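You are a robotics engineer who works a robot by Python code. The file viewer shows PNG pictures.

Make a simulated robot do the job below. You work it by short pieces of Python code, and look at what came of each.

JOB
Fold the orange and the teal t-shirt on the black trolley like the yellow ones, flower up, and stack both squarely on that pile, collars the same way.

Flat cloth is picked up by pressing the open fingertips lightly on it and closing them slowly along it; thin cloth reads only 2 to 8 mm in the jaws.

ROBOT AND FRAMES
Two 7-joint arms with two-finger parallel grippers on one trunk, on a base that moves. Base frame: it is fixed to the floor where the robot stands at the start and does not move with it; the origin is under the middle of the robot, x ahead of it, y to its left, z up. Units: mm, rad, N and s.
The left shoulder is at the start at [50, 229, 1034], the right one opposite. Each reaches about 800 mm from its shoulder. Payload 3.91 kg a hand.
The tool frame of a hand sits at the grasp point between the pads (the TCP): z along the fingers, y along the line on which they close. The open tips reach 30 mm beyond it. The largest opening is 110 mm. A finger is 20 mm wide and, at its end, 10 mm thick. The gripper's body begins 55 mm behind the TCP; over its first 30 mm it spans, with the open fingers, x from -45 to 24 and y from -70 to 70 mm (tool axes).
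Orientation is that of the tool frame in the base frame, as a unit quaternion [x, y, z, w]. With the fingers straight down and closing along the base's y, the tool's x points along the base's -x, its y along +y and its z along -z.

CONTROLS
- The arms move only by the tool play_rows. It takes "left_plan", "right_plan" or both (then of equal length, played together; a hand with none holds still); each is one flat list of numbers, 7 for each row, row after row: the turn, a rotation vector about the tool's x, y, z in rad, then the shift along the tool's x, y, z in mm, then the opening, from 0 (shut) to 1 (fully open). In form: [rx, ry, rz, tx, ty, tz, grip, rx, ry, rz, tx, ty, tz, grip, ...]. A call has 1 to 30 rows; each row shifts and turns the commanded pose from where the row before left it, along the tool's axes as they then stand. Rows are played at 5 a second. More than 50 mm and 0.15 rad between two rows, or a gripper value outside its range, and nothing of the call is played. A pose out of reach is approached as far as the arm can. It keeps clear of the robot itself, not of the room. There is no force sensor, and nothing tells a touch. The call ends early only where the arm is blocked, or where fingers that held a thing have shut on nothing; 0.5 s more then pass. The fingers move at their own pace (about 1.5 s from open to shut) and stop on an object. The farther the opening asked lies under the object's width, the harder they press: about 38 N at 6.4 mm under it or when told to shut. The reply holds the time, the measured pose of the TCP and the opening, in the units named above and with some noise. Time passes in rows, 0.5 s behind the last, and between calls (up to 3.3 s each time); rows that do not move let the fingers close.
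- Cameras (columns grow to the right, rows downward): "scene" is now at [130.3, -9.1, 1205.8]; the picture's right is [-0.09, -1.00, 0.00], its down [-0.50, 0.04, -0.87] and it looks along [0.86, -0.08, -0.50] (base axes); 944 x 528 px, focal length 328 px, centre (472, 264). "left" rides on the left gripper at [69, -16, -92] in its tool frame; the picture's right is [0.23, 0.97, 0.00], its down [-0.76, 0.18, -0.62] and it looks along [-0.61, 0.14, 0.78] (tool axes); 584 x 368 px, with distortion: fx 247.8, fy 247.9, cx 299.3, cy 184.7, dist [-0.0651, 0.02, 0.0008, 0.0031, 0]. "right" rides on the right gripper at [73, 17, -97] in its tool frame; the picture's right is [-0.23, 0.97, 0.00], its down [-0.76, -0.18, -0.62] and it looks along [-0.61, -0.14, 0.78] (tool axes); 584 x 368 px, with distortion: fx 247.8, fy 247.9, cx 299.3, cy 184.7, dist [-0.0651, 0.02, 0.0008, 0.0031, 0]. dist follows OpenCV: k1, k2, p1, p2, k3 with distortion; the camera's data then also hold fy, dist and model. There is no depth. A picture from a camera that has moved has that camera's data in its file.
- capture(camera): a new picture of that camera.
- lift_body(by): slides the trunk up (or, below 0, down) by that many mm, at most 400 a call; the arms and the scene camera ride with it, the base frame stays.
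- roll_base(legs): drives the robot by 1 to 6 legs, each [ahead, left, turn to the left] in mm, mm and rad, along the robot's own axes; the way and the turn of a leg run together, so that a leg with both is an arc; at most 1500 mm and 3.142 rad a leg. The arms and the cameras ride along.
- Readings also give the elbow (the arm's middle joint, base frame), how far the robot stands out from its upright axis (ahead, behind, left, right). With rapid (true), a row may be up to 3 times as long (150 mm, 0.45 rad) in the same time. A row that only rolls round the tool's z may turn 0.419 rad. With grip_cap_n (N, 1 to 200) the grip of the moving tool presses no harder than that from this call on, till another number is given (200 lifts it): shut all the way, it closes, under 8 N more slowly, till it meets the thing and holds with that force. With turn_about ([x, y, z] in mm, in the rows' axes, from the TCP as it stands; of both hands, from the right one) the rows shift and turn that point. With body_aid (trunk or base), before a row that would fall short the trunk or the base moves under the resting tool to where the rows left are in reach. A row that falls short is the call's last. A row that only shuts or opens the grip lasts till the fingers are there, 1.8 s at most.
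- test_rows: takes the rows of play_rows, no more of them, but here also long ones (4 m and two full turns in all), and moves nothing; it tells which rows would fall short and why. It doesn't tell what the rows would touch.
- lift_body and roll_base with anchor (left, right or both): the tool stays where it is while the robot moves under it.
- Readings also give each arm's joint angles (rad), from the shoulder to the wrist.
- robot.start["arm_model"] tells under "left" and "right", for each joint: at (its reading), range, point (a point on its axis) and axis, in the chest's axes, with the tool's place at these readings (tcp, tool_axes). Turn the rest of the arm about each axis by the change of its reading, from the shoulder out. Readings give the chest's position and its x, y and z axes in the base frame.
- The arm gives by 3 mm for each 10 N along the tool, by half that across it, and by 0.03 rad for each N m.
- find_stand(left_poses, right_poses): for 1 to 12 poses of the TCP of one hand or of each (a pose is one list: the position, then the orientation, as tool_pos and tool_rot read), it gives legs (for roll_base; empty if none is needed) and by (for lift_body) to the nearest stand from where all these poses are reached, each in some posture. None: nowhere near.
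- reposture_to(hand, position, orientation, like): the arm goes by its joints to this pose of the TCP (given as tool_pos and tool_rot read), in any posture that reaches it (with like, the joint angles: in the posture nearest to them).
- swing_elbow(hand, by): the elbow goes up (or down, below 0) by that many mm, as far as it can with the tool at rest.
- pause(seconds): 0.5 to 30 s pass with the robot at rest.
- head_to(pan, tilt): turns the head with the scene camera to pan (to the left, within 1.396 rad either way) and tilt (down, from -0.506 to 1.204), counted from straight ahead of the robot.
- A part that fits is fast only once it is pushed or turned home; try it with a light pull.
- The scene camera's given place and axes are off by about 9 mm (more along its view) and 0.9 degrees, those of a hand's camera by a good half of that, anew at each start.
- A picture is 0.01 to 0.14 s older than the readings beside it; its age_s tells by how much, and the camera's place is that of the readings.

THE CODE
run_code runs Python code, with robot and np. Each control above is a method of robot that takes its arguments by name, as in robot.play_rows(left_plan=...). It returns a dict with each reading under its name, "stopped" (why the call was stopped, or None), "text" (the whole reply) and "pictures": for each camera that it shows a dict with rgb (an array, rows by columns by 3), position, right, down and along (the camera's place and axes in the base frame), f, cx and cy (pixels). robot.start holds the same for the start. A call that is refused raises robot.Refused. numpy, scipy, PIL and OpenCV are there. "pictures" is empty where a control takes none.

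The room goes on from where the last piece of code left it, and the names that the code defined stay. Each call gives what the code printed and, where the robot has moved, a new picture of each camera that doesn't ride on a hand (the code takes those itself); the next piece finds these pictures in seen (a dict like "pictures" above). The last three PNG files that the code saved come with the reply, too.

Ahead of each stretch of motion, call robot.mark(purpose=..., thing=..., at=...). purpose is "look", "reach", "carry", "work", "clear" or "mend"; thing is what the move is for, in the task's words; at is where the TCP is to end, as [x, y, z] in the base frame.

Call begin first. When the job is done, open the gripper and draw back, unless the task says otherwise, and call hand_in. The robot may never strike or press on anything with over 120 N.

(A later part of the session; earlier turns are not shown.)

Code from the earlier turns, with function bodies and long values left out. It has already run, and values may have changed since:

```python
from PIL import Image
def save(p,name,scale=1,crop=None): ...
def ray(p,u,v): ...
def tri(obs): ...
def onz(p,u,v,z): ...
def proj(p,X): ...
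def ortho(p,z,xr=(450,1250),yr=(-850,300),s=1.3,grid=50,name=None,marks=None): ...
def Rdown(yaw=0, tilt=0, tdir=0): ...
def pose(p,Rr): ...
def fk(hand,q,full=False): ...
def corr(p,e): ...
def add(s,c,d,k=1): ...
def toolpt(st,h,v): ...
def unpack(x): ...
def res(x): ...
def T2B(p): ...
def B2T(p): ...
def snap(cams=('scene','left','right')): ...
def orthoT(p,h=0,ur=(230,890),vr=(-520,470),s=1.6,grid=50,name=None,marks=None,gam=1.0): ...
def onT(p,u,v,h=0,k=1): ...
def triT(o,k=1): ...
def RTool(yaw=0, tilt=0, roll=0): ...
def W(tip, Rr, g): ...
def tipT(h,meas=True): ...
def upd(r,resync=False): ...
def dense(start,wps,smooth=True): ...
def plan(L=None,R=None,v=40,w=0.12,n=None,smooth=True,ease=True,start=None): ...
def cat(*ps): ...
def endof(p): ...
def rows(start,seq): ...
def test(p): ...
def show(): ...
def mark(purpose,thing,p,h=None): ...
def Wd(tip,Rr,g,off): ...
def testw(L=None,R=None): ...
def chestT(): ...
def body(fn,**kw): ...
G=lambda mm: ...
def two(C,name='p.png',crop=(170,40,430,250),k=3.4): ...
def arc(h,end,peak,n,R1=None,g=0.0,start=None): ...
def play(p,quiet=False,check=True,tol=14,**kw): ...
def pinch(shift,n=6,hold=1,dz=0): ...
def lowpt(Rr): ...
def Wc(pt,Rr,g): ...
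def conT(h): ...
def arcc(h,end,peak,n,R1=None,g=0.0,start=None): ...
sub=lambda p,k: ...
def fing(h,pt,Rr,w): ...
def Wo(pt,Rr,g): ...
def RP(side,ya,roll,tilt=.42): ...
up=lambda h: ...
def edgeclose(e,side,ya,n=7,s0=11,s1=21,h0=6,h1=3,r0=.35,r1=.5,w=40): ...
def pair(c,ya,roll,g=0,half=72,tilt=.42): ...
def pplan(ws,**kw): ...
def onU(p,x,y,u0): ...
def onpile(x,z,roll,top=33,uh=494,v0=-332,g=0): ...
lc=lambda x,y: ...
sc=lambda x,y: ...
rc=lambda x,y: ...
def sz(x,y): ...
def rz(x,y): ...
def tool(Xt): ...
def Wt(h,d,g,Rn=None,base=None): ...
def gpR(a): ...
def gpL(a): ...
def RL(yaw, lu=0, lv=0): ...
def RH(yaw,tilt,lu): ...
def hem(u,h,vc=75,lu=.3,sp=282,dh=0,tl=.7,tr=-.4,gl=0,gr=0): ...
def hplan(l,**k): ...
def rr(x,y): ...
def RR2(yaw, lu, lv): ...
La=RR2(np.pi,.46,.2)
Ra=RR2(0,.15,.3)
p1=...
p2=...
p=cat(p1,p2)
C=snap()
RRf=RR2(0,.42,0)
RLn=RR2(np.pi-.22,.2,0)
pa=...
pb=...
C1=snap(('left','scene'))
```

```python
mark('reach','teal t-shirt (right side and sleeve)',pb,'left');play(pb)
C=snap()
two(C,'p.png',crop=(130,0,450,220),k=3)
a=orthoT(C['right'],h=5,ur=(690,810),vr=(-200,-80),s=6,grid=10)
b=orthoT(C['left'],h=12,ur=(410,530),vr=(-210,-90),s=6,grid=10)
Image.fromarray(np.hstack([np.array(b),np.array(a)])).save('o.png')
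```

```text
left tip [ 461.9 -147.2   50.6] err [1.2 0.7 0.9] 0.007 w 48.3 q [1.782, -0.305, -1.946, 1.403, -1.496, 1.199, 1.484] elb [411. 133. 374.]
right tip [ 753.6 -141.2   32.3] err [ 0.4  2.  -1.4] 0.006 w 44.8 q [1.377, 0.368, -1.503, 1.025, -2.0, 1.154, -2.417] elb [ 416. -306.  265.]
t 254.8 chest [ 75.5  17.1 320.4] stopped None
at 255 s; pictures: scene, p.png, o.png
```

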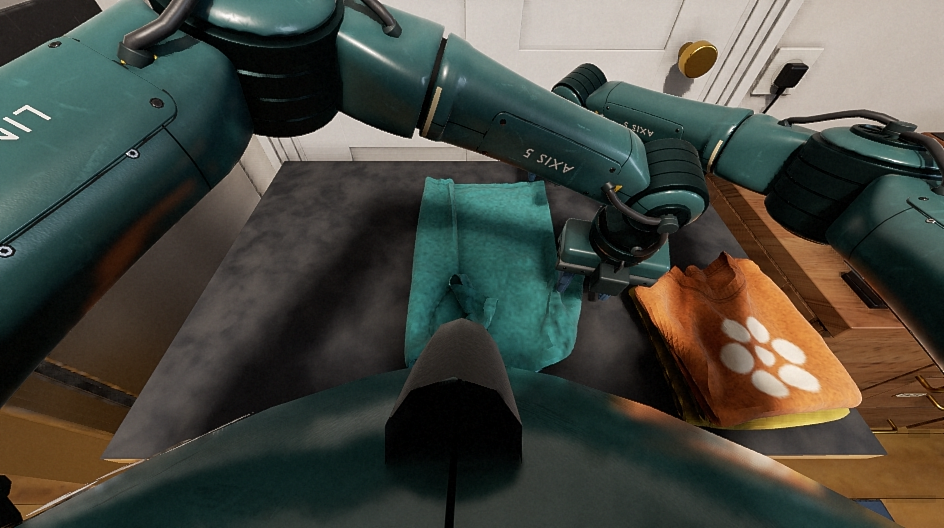

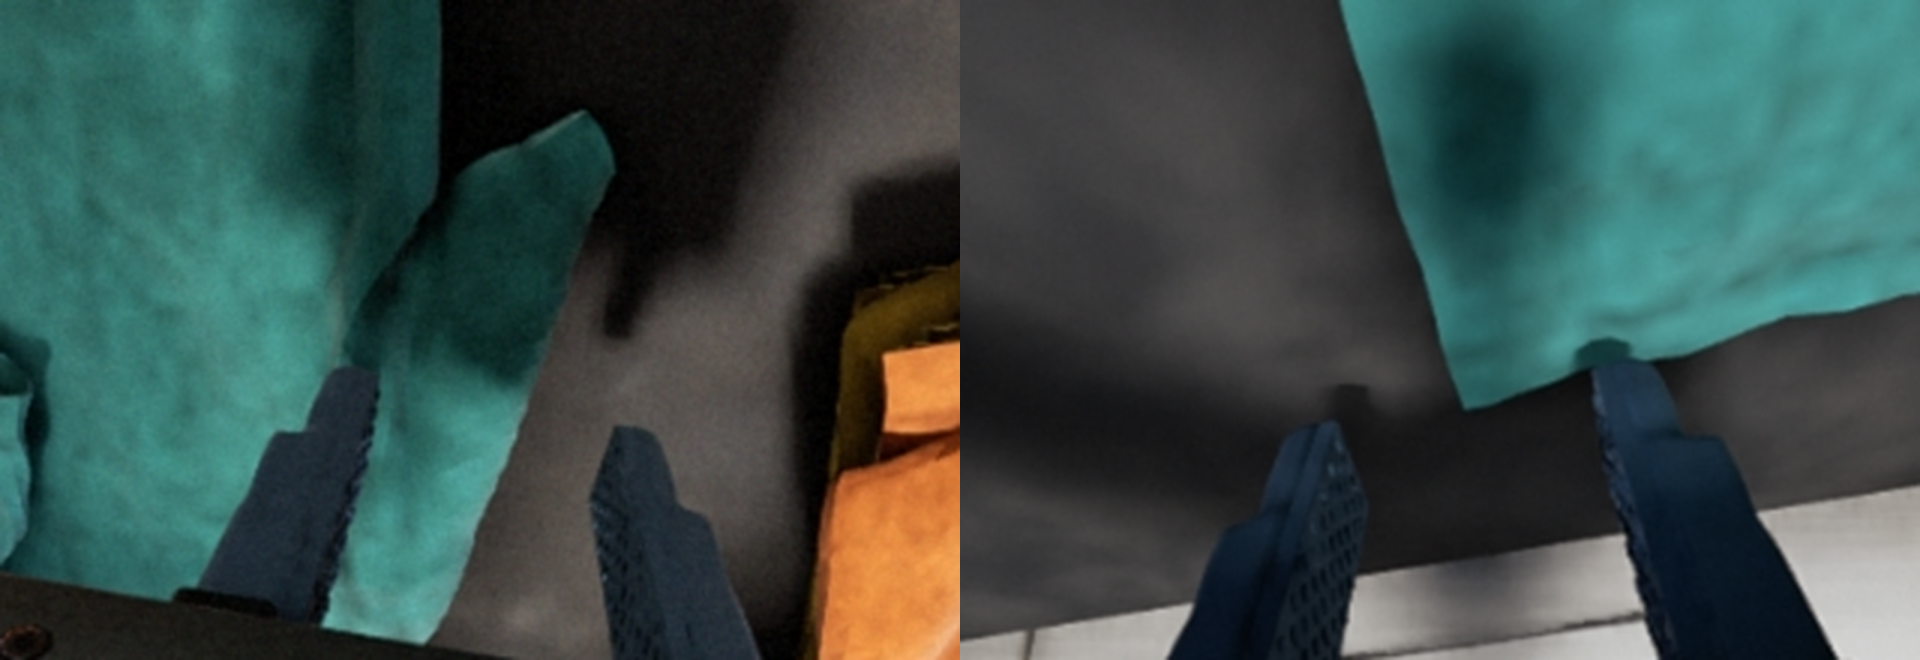

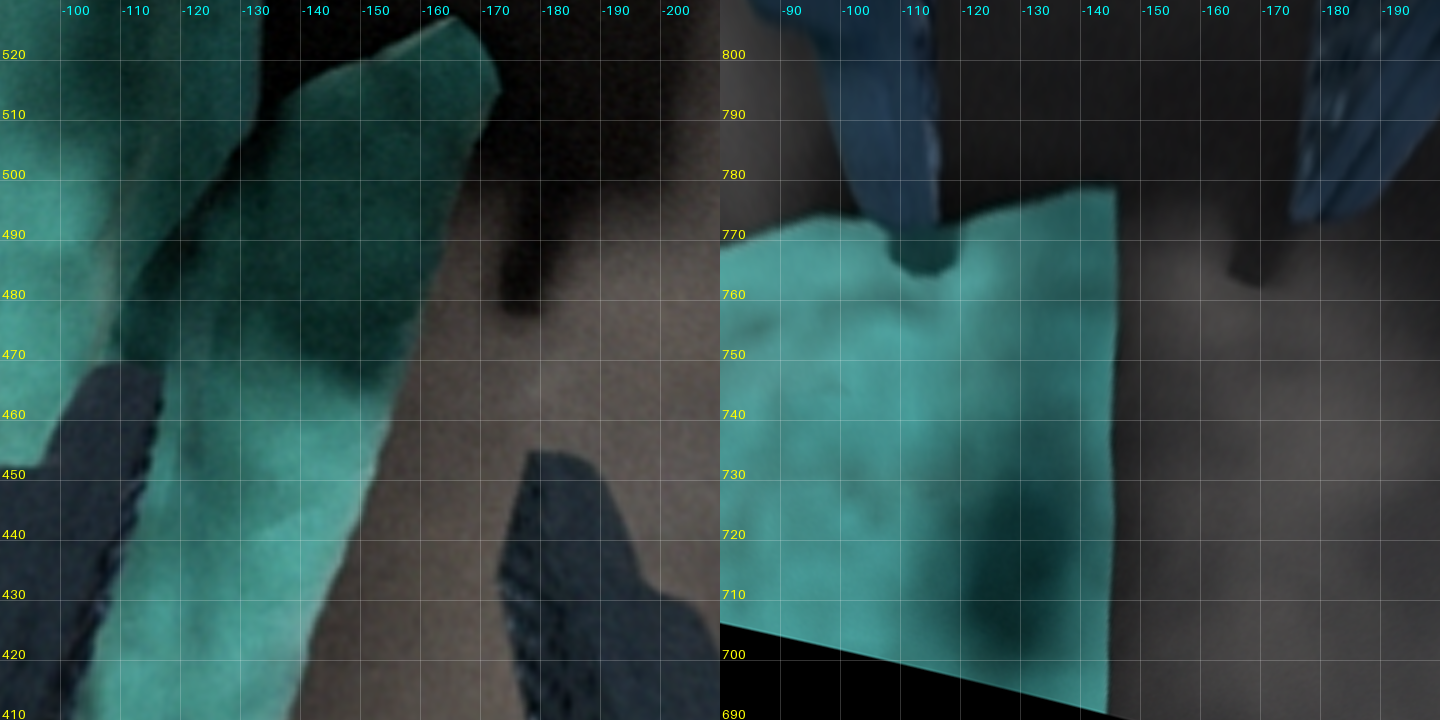

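```python
RLn=RR2(np.pi-.25,.2,.06);RRf=RR2(0,.42,0)
p1=plan(L=[Wc((438,-145,18),RLn,G(50)),Wc((437,-145,1),RLn,G(50))],R=[Wc((750,-142,12),RRf,G(46)),Wc((750,-142,0),RRf,G(46))],n=6)
mark('reach','teal t-shirt (right side and sleeve)',p1,'left');play(p1)
print(conT('left'),conT('right'))
C1=snap(('left','right'))
p2=pinch({'left':(4,17),'right':(0,18)},n=7,hold=2)
play(p2)
C=snap()
two(C1,'p1.png',crop=(130,0,450,220),k=3)
two(C,'p.png',crop=(130,0,450,220),k=3)
```

```text
left tip [ 446.6 -147.2    7. ] err [1.  0.4 4.5] 0.009 w 47.9 q [1.634, -0.347, -1.95, 1.356, -1.621, 1.271, 1.482] elb [411. 122. 329.]
right tip [ 758.2 -139.8    6.6] err [-0.1  2.2  2.9] 0.004 w 44.5 q [1.339, 0.335, -1.511, 0.953, -2.011, 1.094, -2.438] elb [ 416. -296.  251.]
t 256.6 chest [ 74.2  17.3 318.7] stopped None
[ 438.1 -144.9    5.4] [ 750.  -139.8    3. ]
left tip [ 450.7 -130.5    6.9] err [ 1.  -0.1  3.2] 0.006 w 2.7 q [1.648, -0.298, -1.958, 1.417, -1.632, 1.265, 1.496] elb [416. 136. 334.]
right tip [ 758.1 -123.4    6.4] err [-0.2  0.7  1.7] 0.01 w 2.3 q [1.344, 0.293, -1.518, 0.932, -2.018, 1.107, -2.423] elb [ 420. -284.  252.]
t 258.7 chest [ 74.6  16.9 318.6] stopped None
at 259 s; pictures: scene, p1.png, p.png
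```

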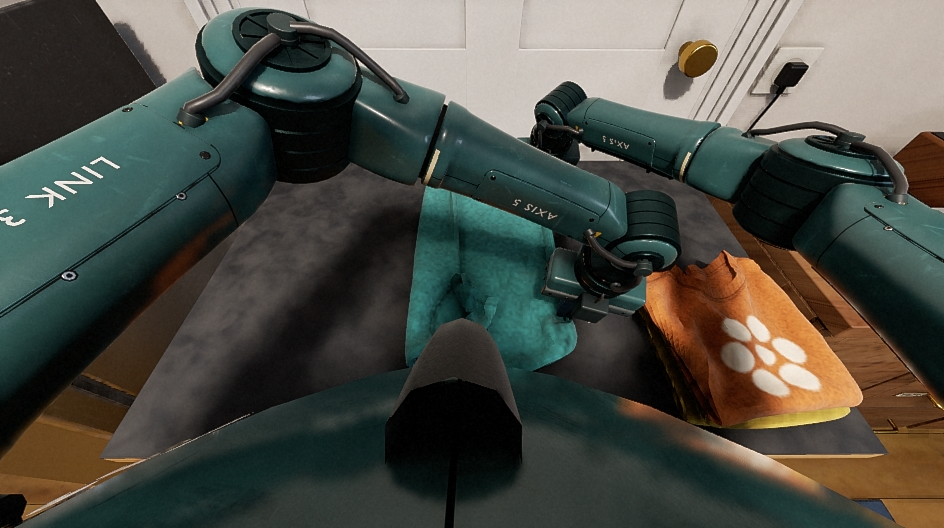

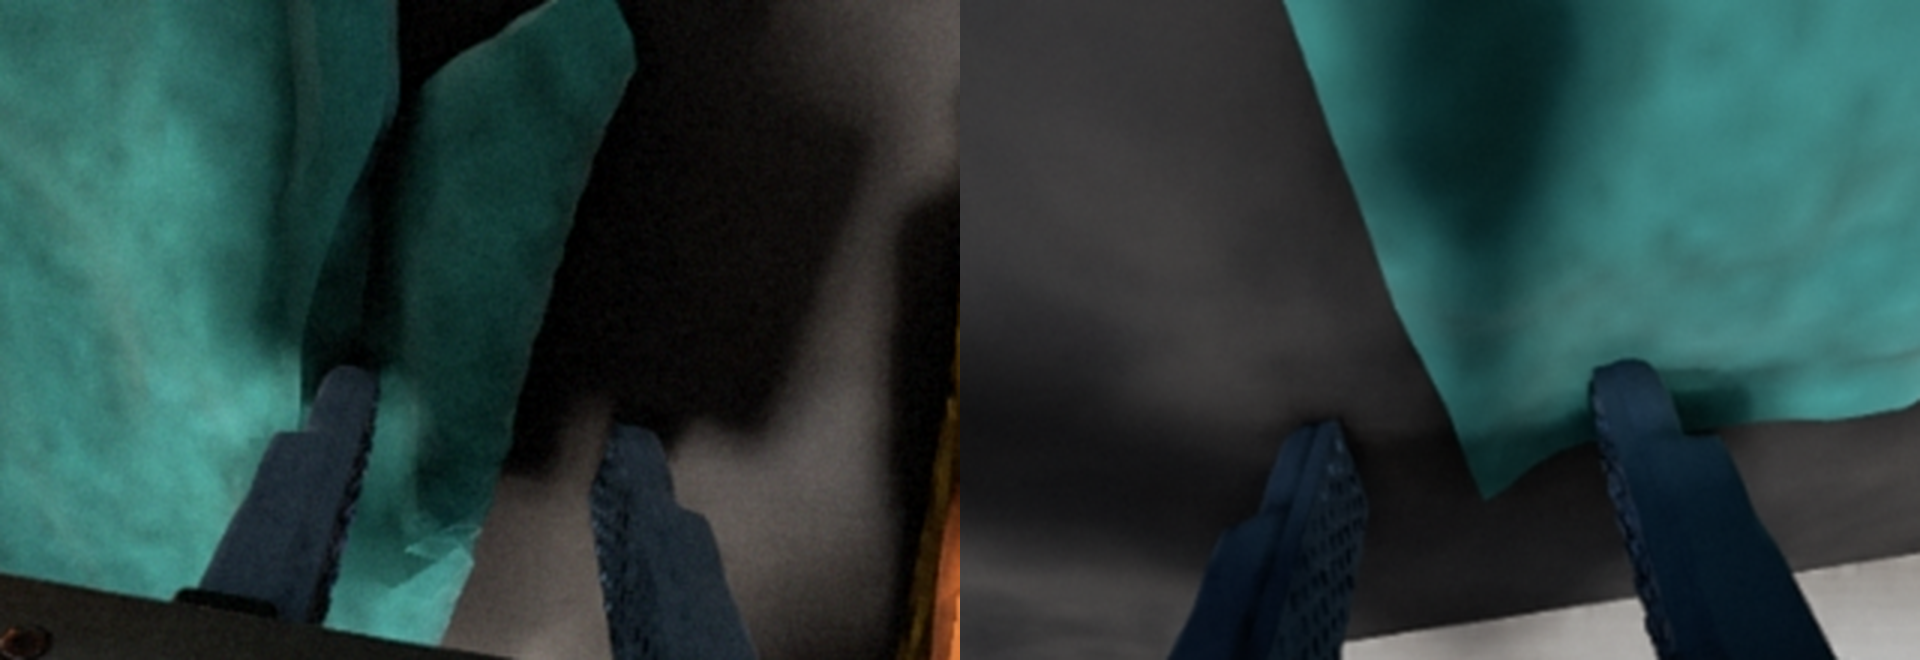

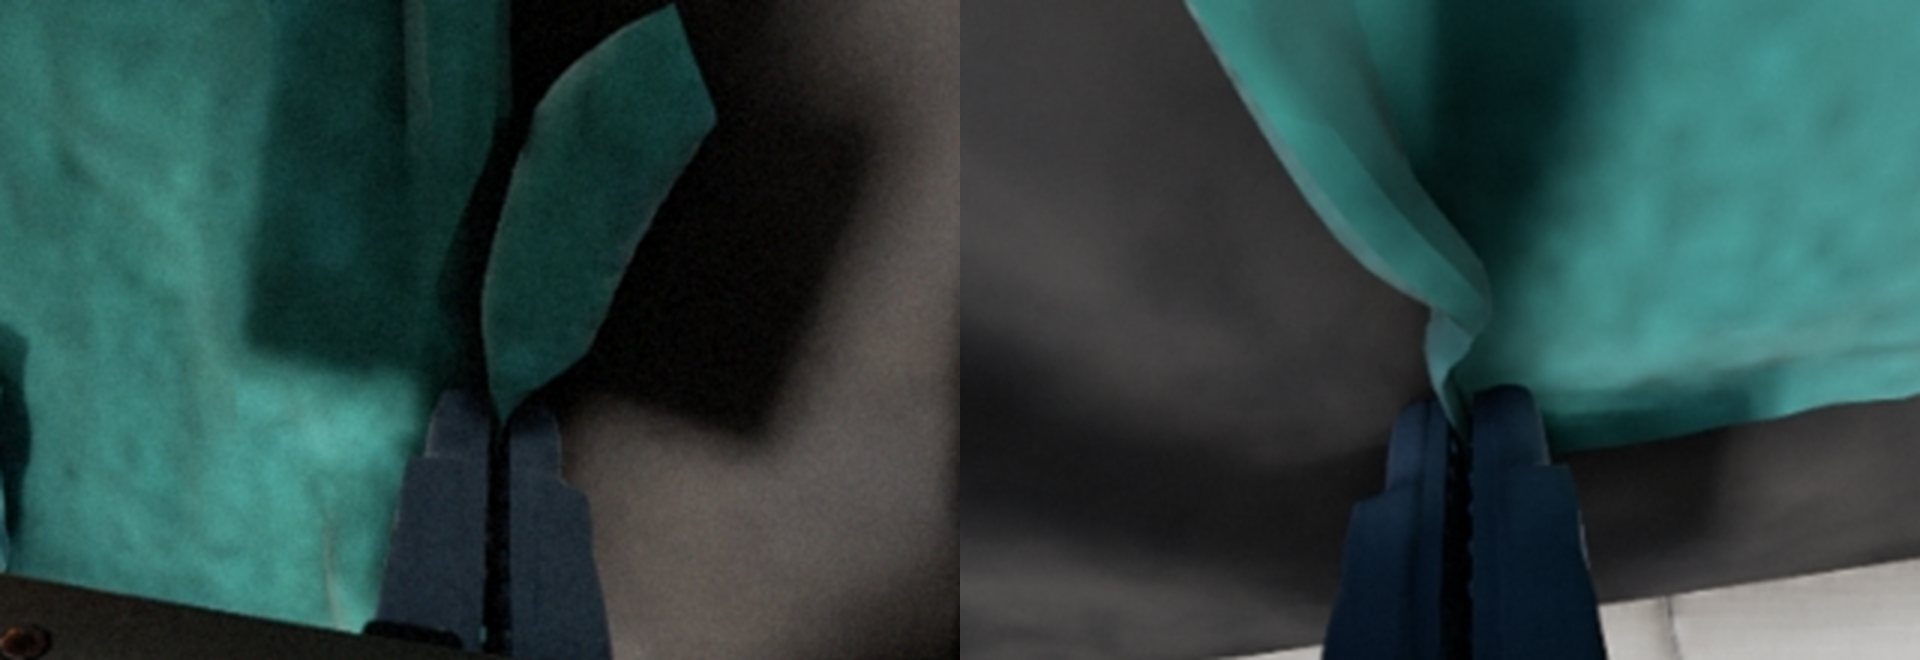

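```python
n=10
p={'left':arcc('left',(440,-18,26),62,n,RR2(np.pi-.05,.15,-.3)),'right':arcc('right',(750,-33,17),43,n,RR2(0,.45,-.2))}
print(test(p))
mark('work','teal t-shirt (fold the right side in)',p,'left');play(p)
C=snap()
save(C['scene'],'s.png',2)
two(C,'p.png',crop=(60,0,520,230),k=2.1)
a=orthoT(C['scene'],h=12,ur=(320,800),vr=(-150,150),s=2.4,grid=25)
b=orthoT(C['left'],h=14,ur=(320,800),vr=(-140,120),s=2.4,grid=25,gam=.7)
c=orthoT(C['right'],h=12,ur=(320,800),vr=(-120,100),s=2.4,grid=25,gam=.7)
Image.fromarray(np.hstack([np.array(a),np.array(b),np.array(c)])).save('o.png')
```

```text
every row is in reach
left tip [449.8 -17.1  27.9] err [0.9 0.9 0.4] 0.001 w 2.7 q [1.644, 0.344, -1.923, 2.009, -1.868, 0.972, 1.742] elb [424. 332. 334.]
right tip [758.1 -31.   18.9] err [ 0.   1.2 -1.9] 0.003 w 2.3 q [1.395, -0.07, -1.625, 0.646, -2.108, 1.215, -2.346] elb [ 428. -172.  264.]
t 261.0 chest [ 75.5  17.  318.8] stopped None
at 261 s; pictures: scene, s.png, p.png, o.png
```

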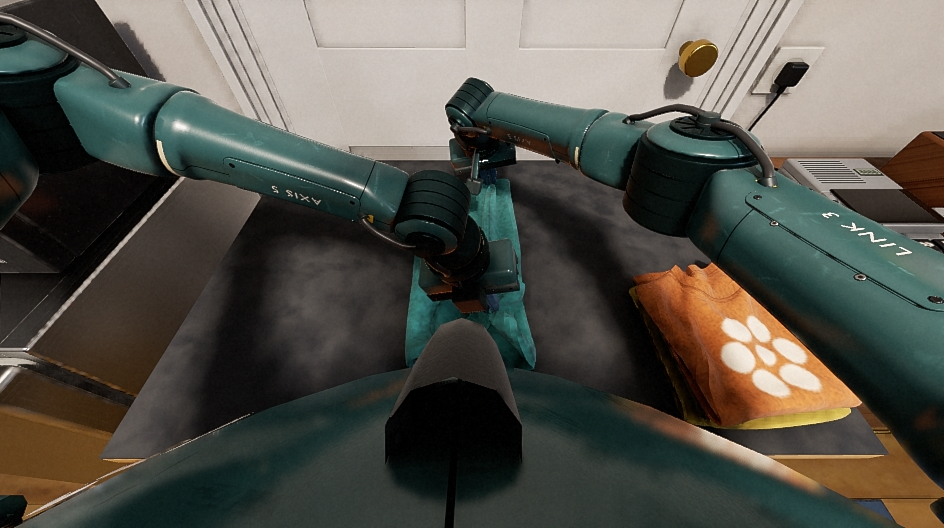

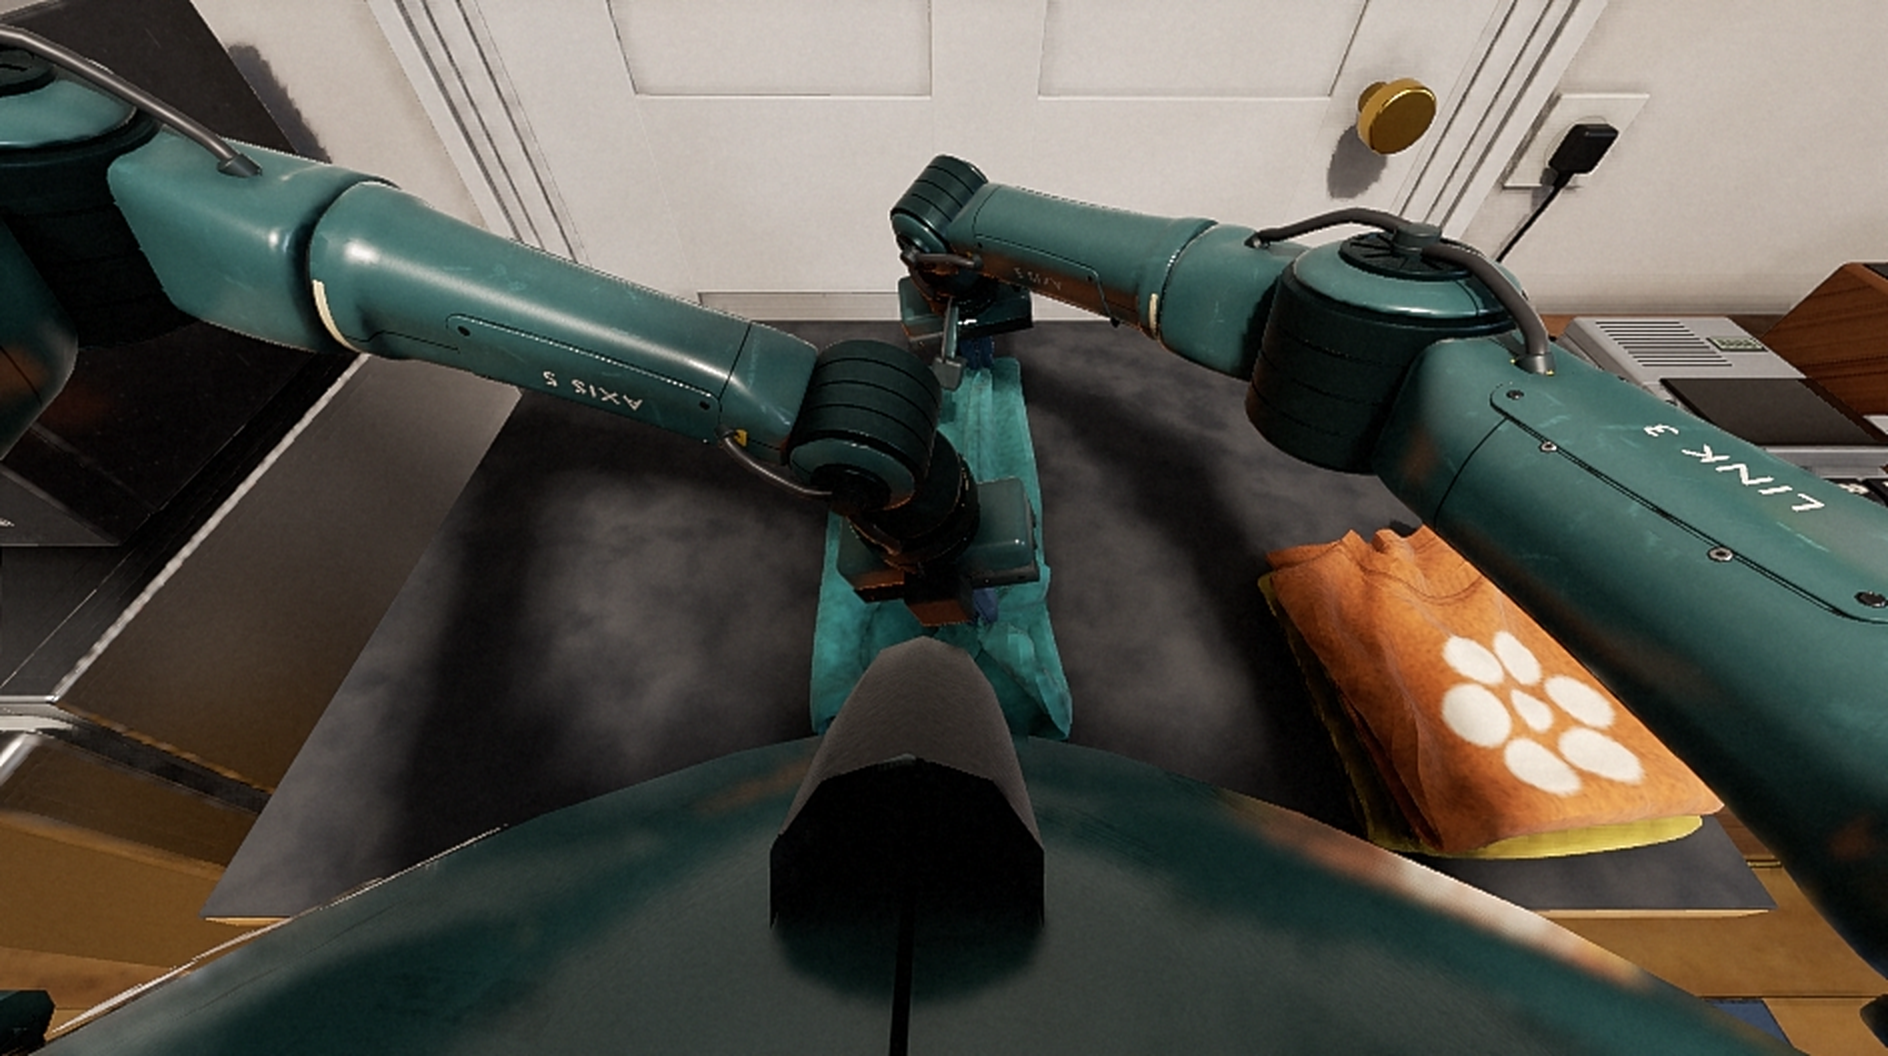

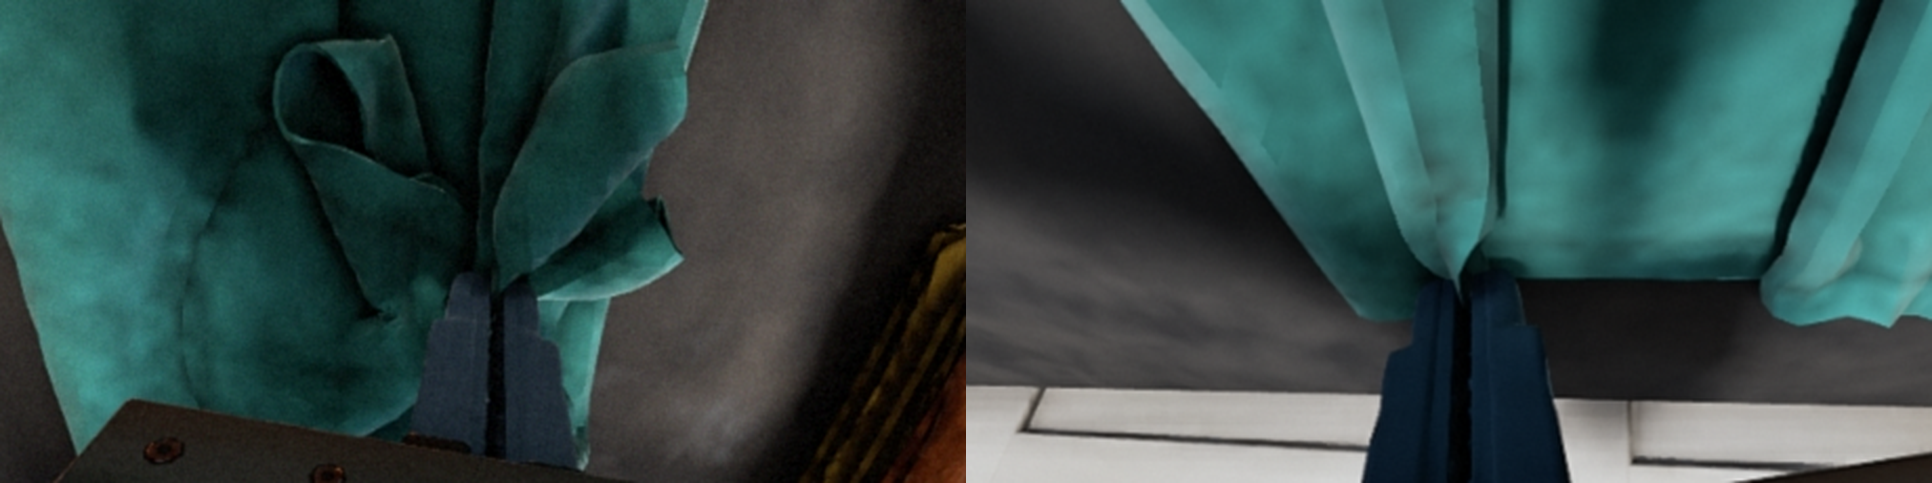

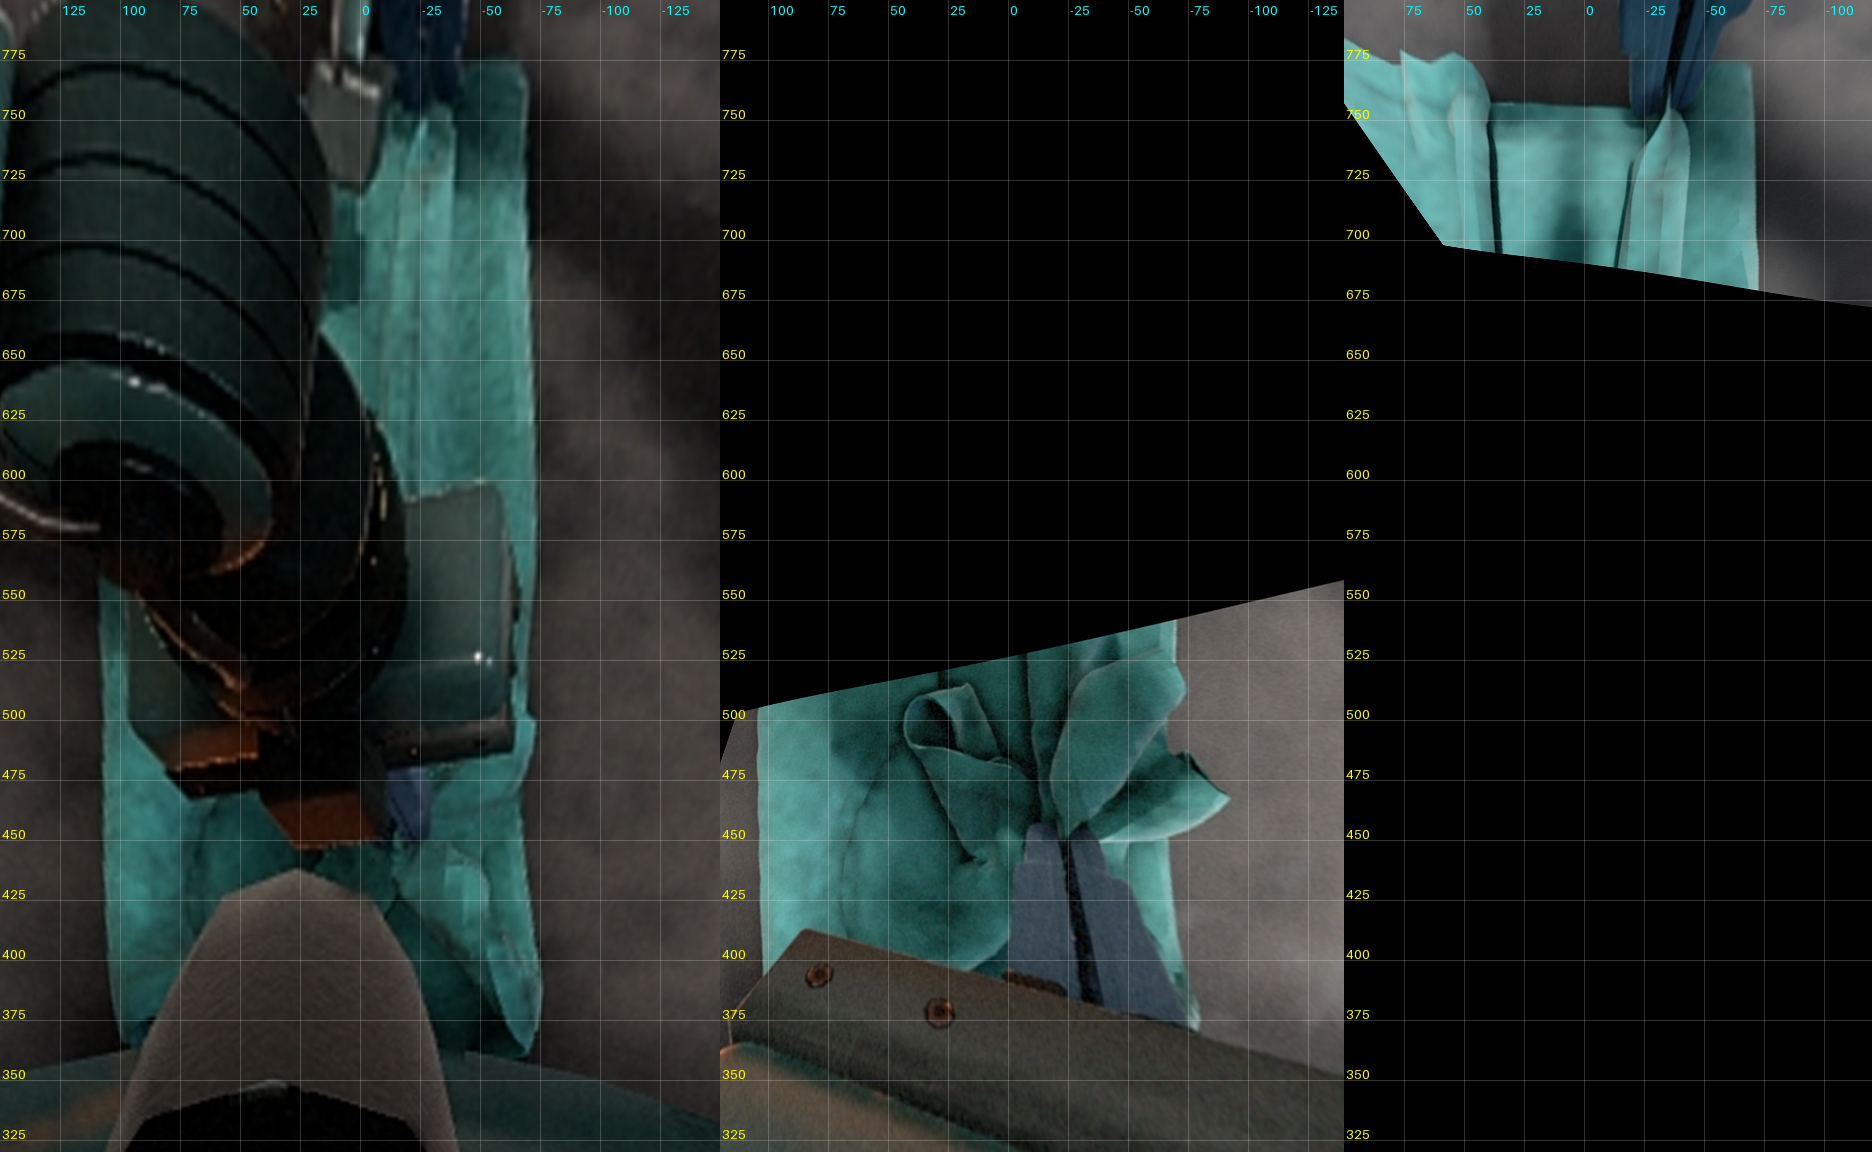

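```python
La=RR2(np.pi-.05,.15,-.27);Ra=RR2(0,.45,-.18)
p1=plan(L=[Wc((440,-9,24),La,G(20)),Wc((440,1,25),La,G(38)),Wc((440,14,32),RR2(np.pi,.15,-.2),G(42))],
        R=[Wc((750,-24,16),Ra,G(20)),Wc((750,-13,16),Ra,G(38)),Wc((748,5,21),RR2(0,.47,-.1),G(42))],n=5,ease=False)
p2=plan(L=[Wc((442,22,60),RR2(np.pi,.15,-.1),G(44)),Wc((455,20,90),RR2(np.pi,.15,-.1),G(44))],
        R=[Wc((742,10,48),RR2(-.1,.45,0),G(44)),Wc((742,-25,85),RR2(-.4,.42,.15),G(46))],v=32,w=.14,start=endof(p1))
p=cat(p1,p2)
mark('clear','teal t-shirt',p,'right');play(p)
C=snap()
save(C['scene'],'s.png',2)
save(C['left'],'l.png',3)
save(C['right'],'r.png',3)
```

```text
left tip [464.5  21.5  91.7] err [0.6 1.5 0.3] 0.005 w 42.2 q [1.812, 0.354, -1.854, 1.99, -1.604, 1.203, 1.649] elb [417. 334. 385.]
right tip [748.7 -27.8  86.3] err [-0.8  1.3 -1.5] 0.004 w 44.8 q [1.428, 0.187, -1.405, 0.974, -1.963, 1.21, -1.909] elb [ 431. -251.  279.]
t 264.0 chest [ 75.5  17.1 319.8] stopped None
at 264 s; pictures: scene, s.png, l.png, r.png
```

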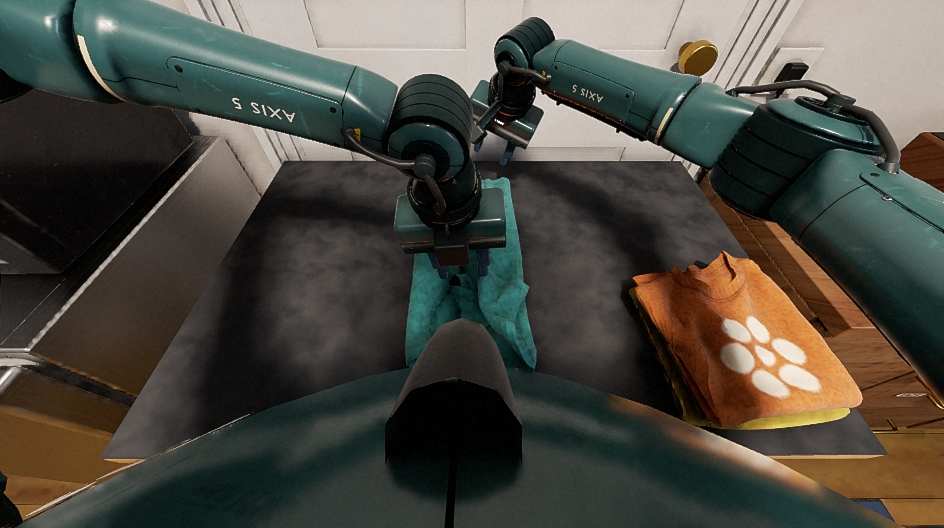

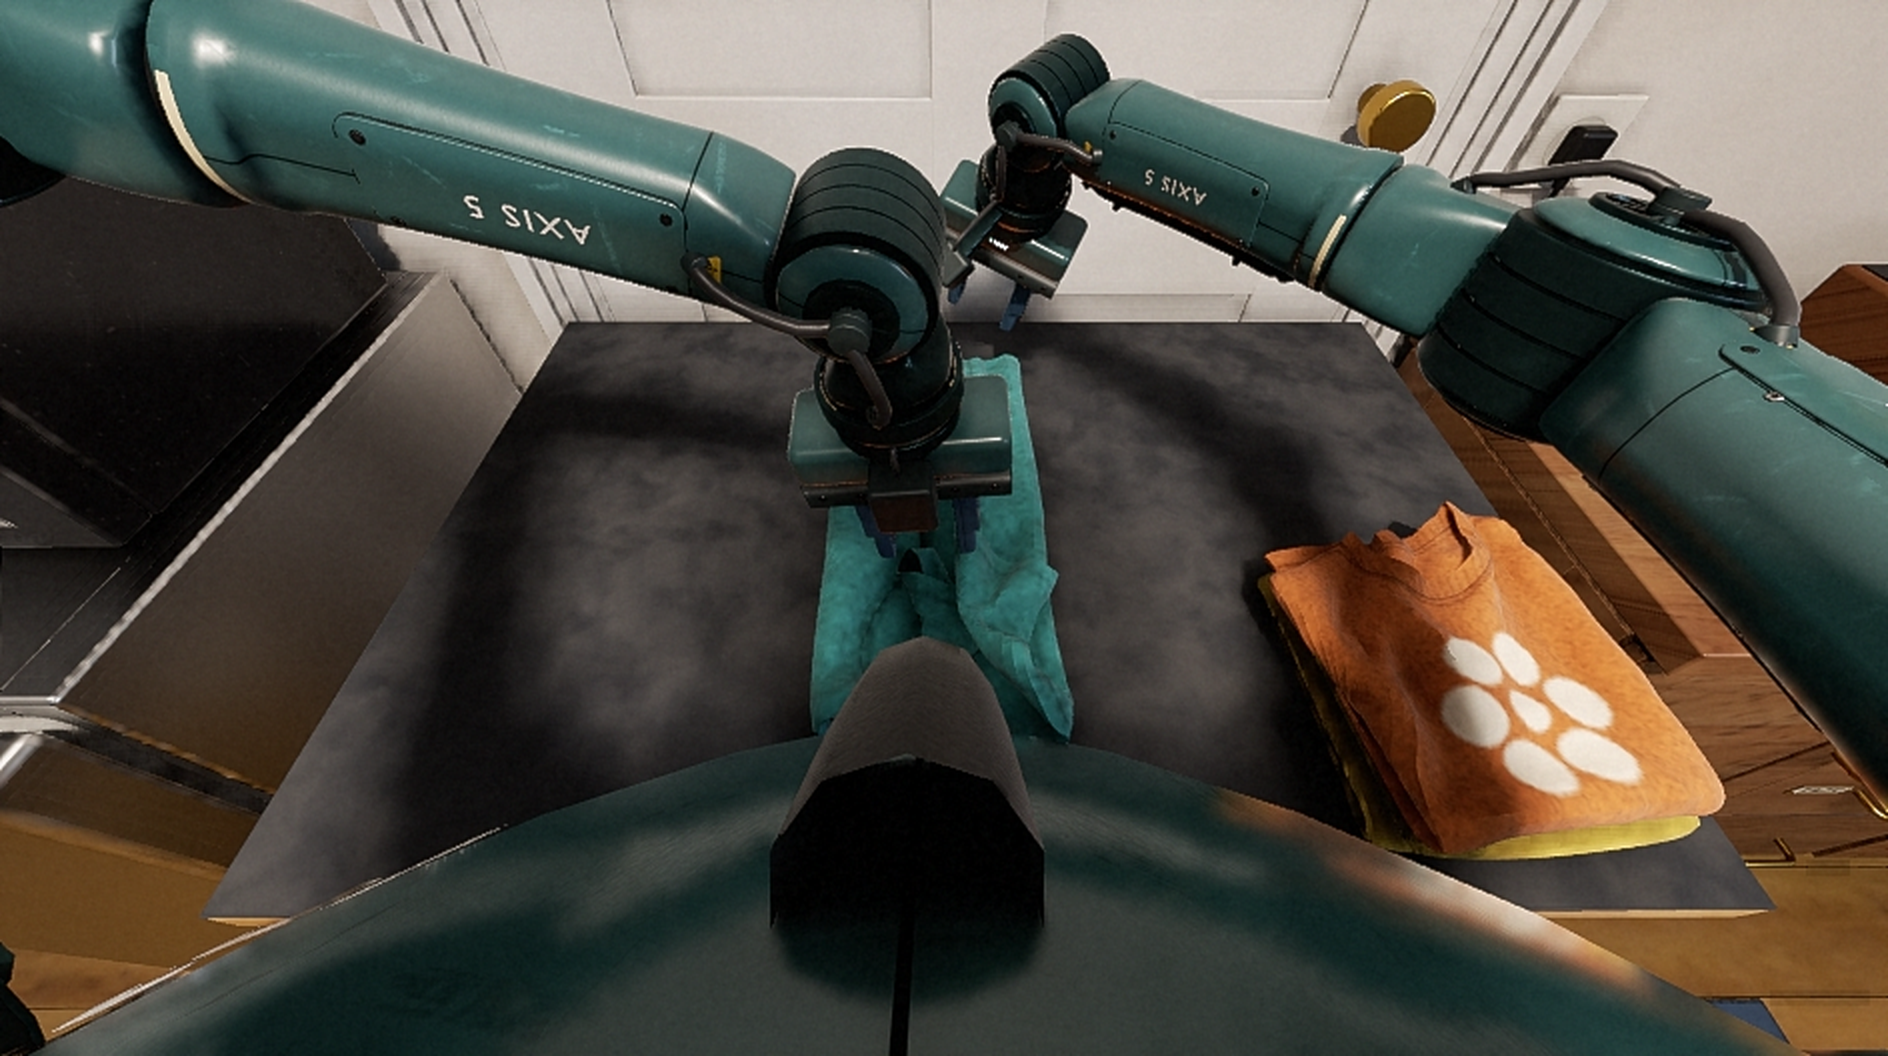

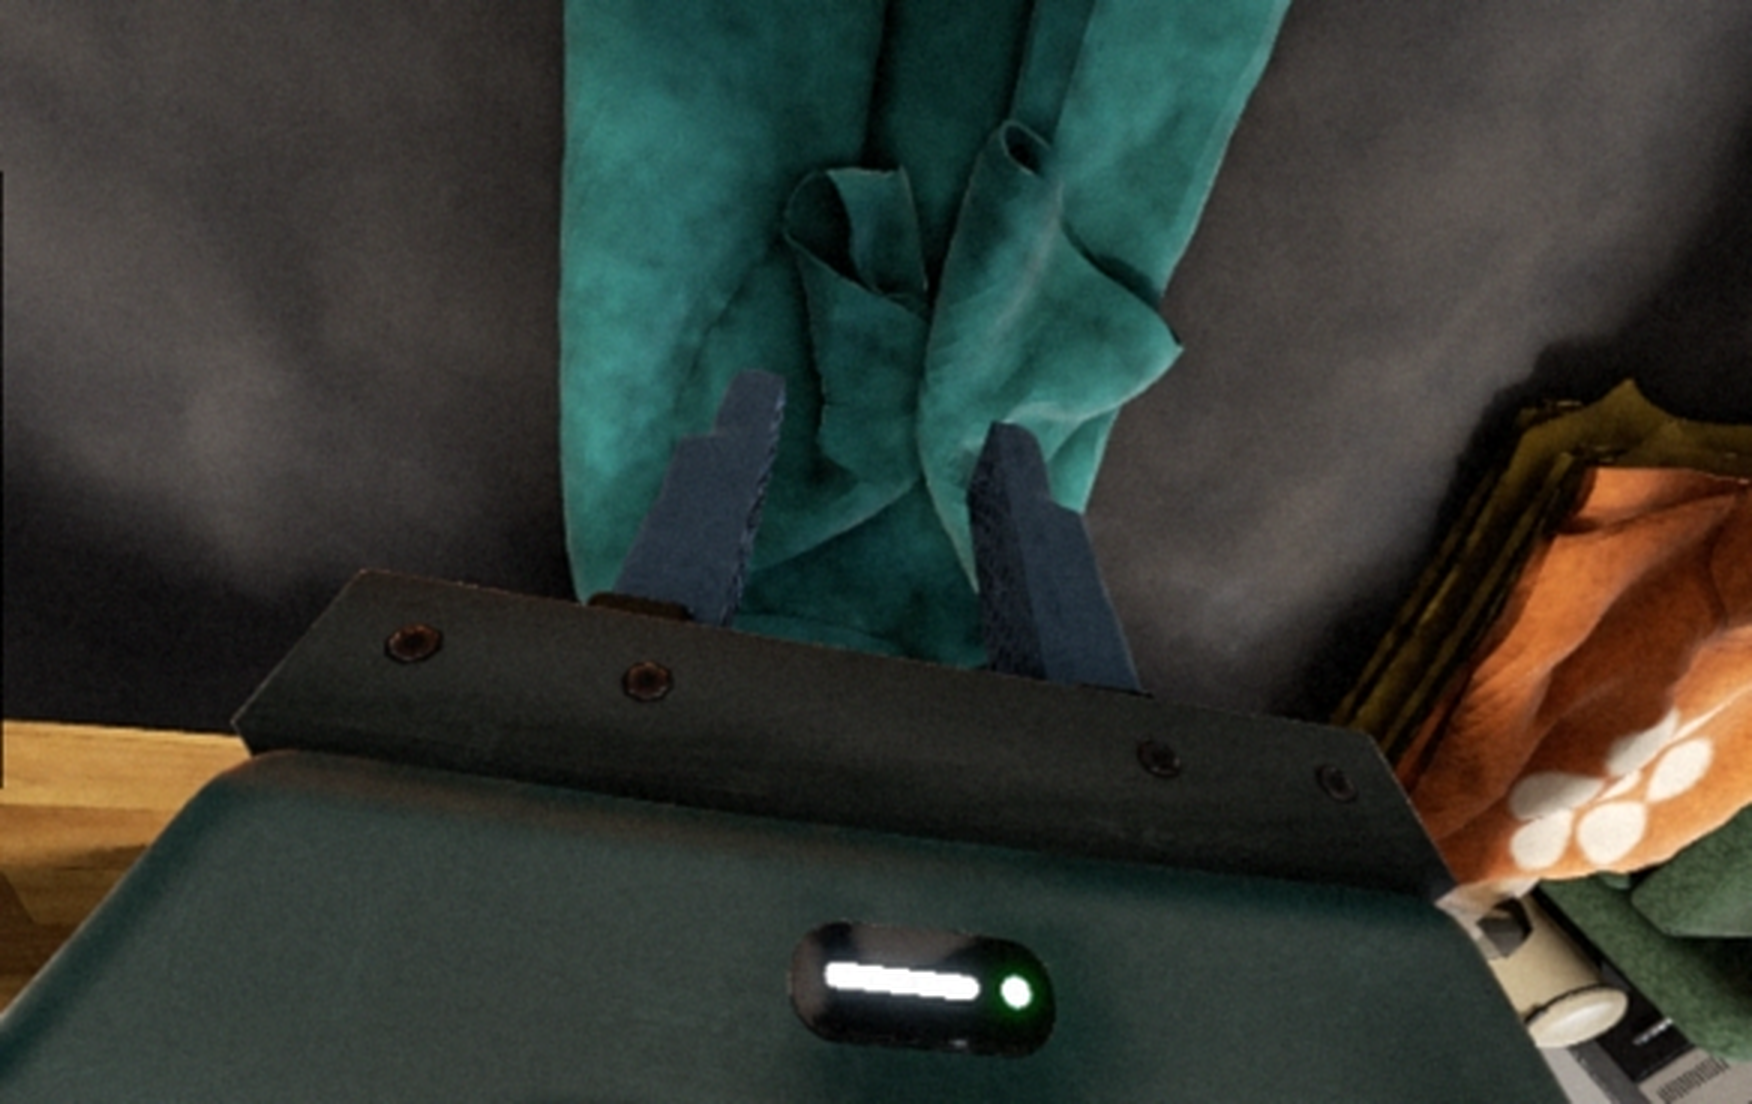

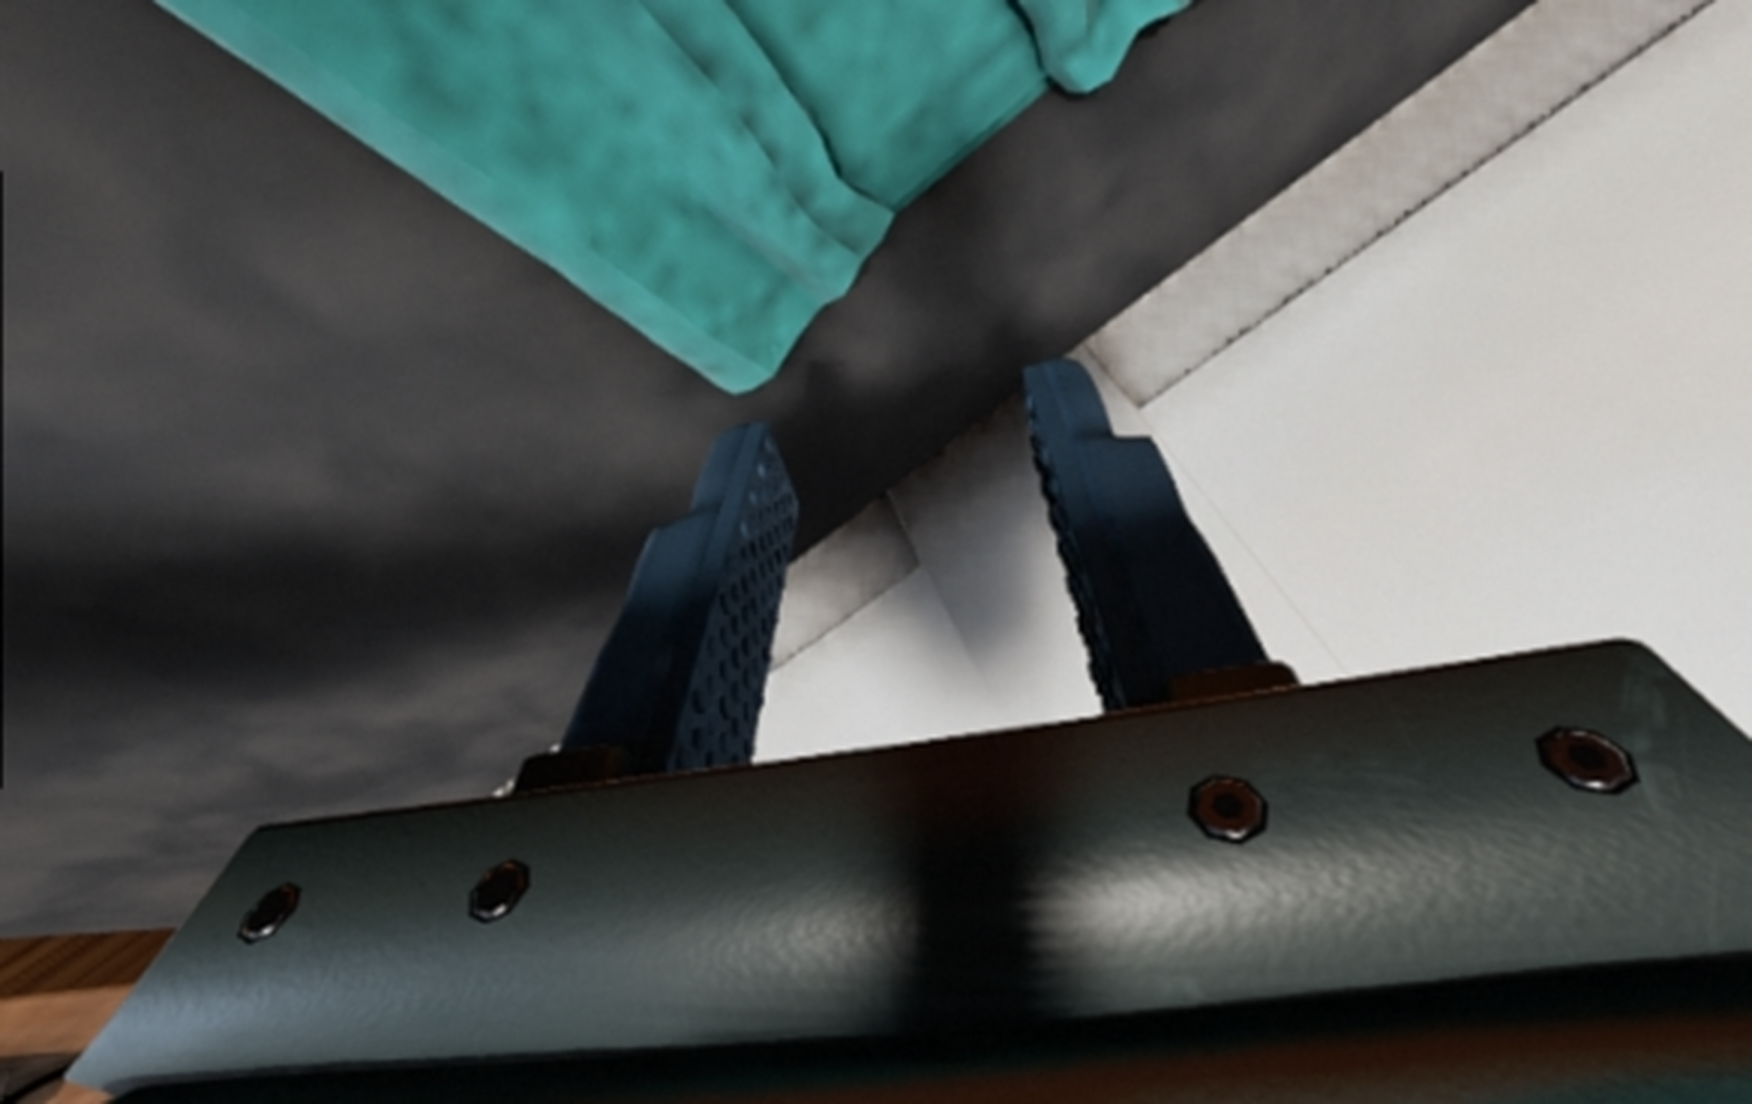

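```python
save(C['scene'],'s.png',10,(395,255,555,380))
for nm,a,b in [('tip',(1182,348),(1057,572)),('kink',(1005,415),(1012,622)),('shoulder',(975,570),(990,680))]:
    print(nm,triT([(C['left'],a[0]/3,a[1]/3),(C['scene'],b[0]/2,b[1]/2)]))
print('R corner',triT([(C['right'],745/3,392/3),(C['scene'],1017/2,358/2)]))
a=orthoT(C['left'],h=15,ur=(330,600),vr=(-120,140),s=3.4,grid=25,gam=.8)
b=orthoT(C['right'],h=10,ur=(560,830),vr=(-120,140),s=3.4,grid=25,gam=.8)
Image.fromarray(np.hstack([np.array(a),np.array(b)])).save('o.png')
```

```text
tip (array([486.2, -75.7,  26.4]), [0.2, 0.2])
kink (array([450.5, -37. ,   9.6]), [3.0, 3.0])
shoulder (array([398.6, -26.4,  27. ]), [7.3, 7.3])
R corner (array([771.7, -68. ,  15. ]), [0.2, 0.2])
at 264 s; pictures: s.png, o.png
```

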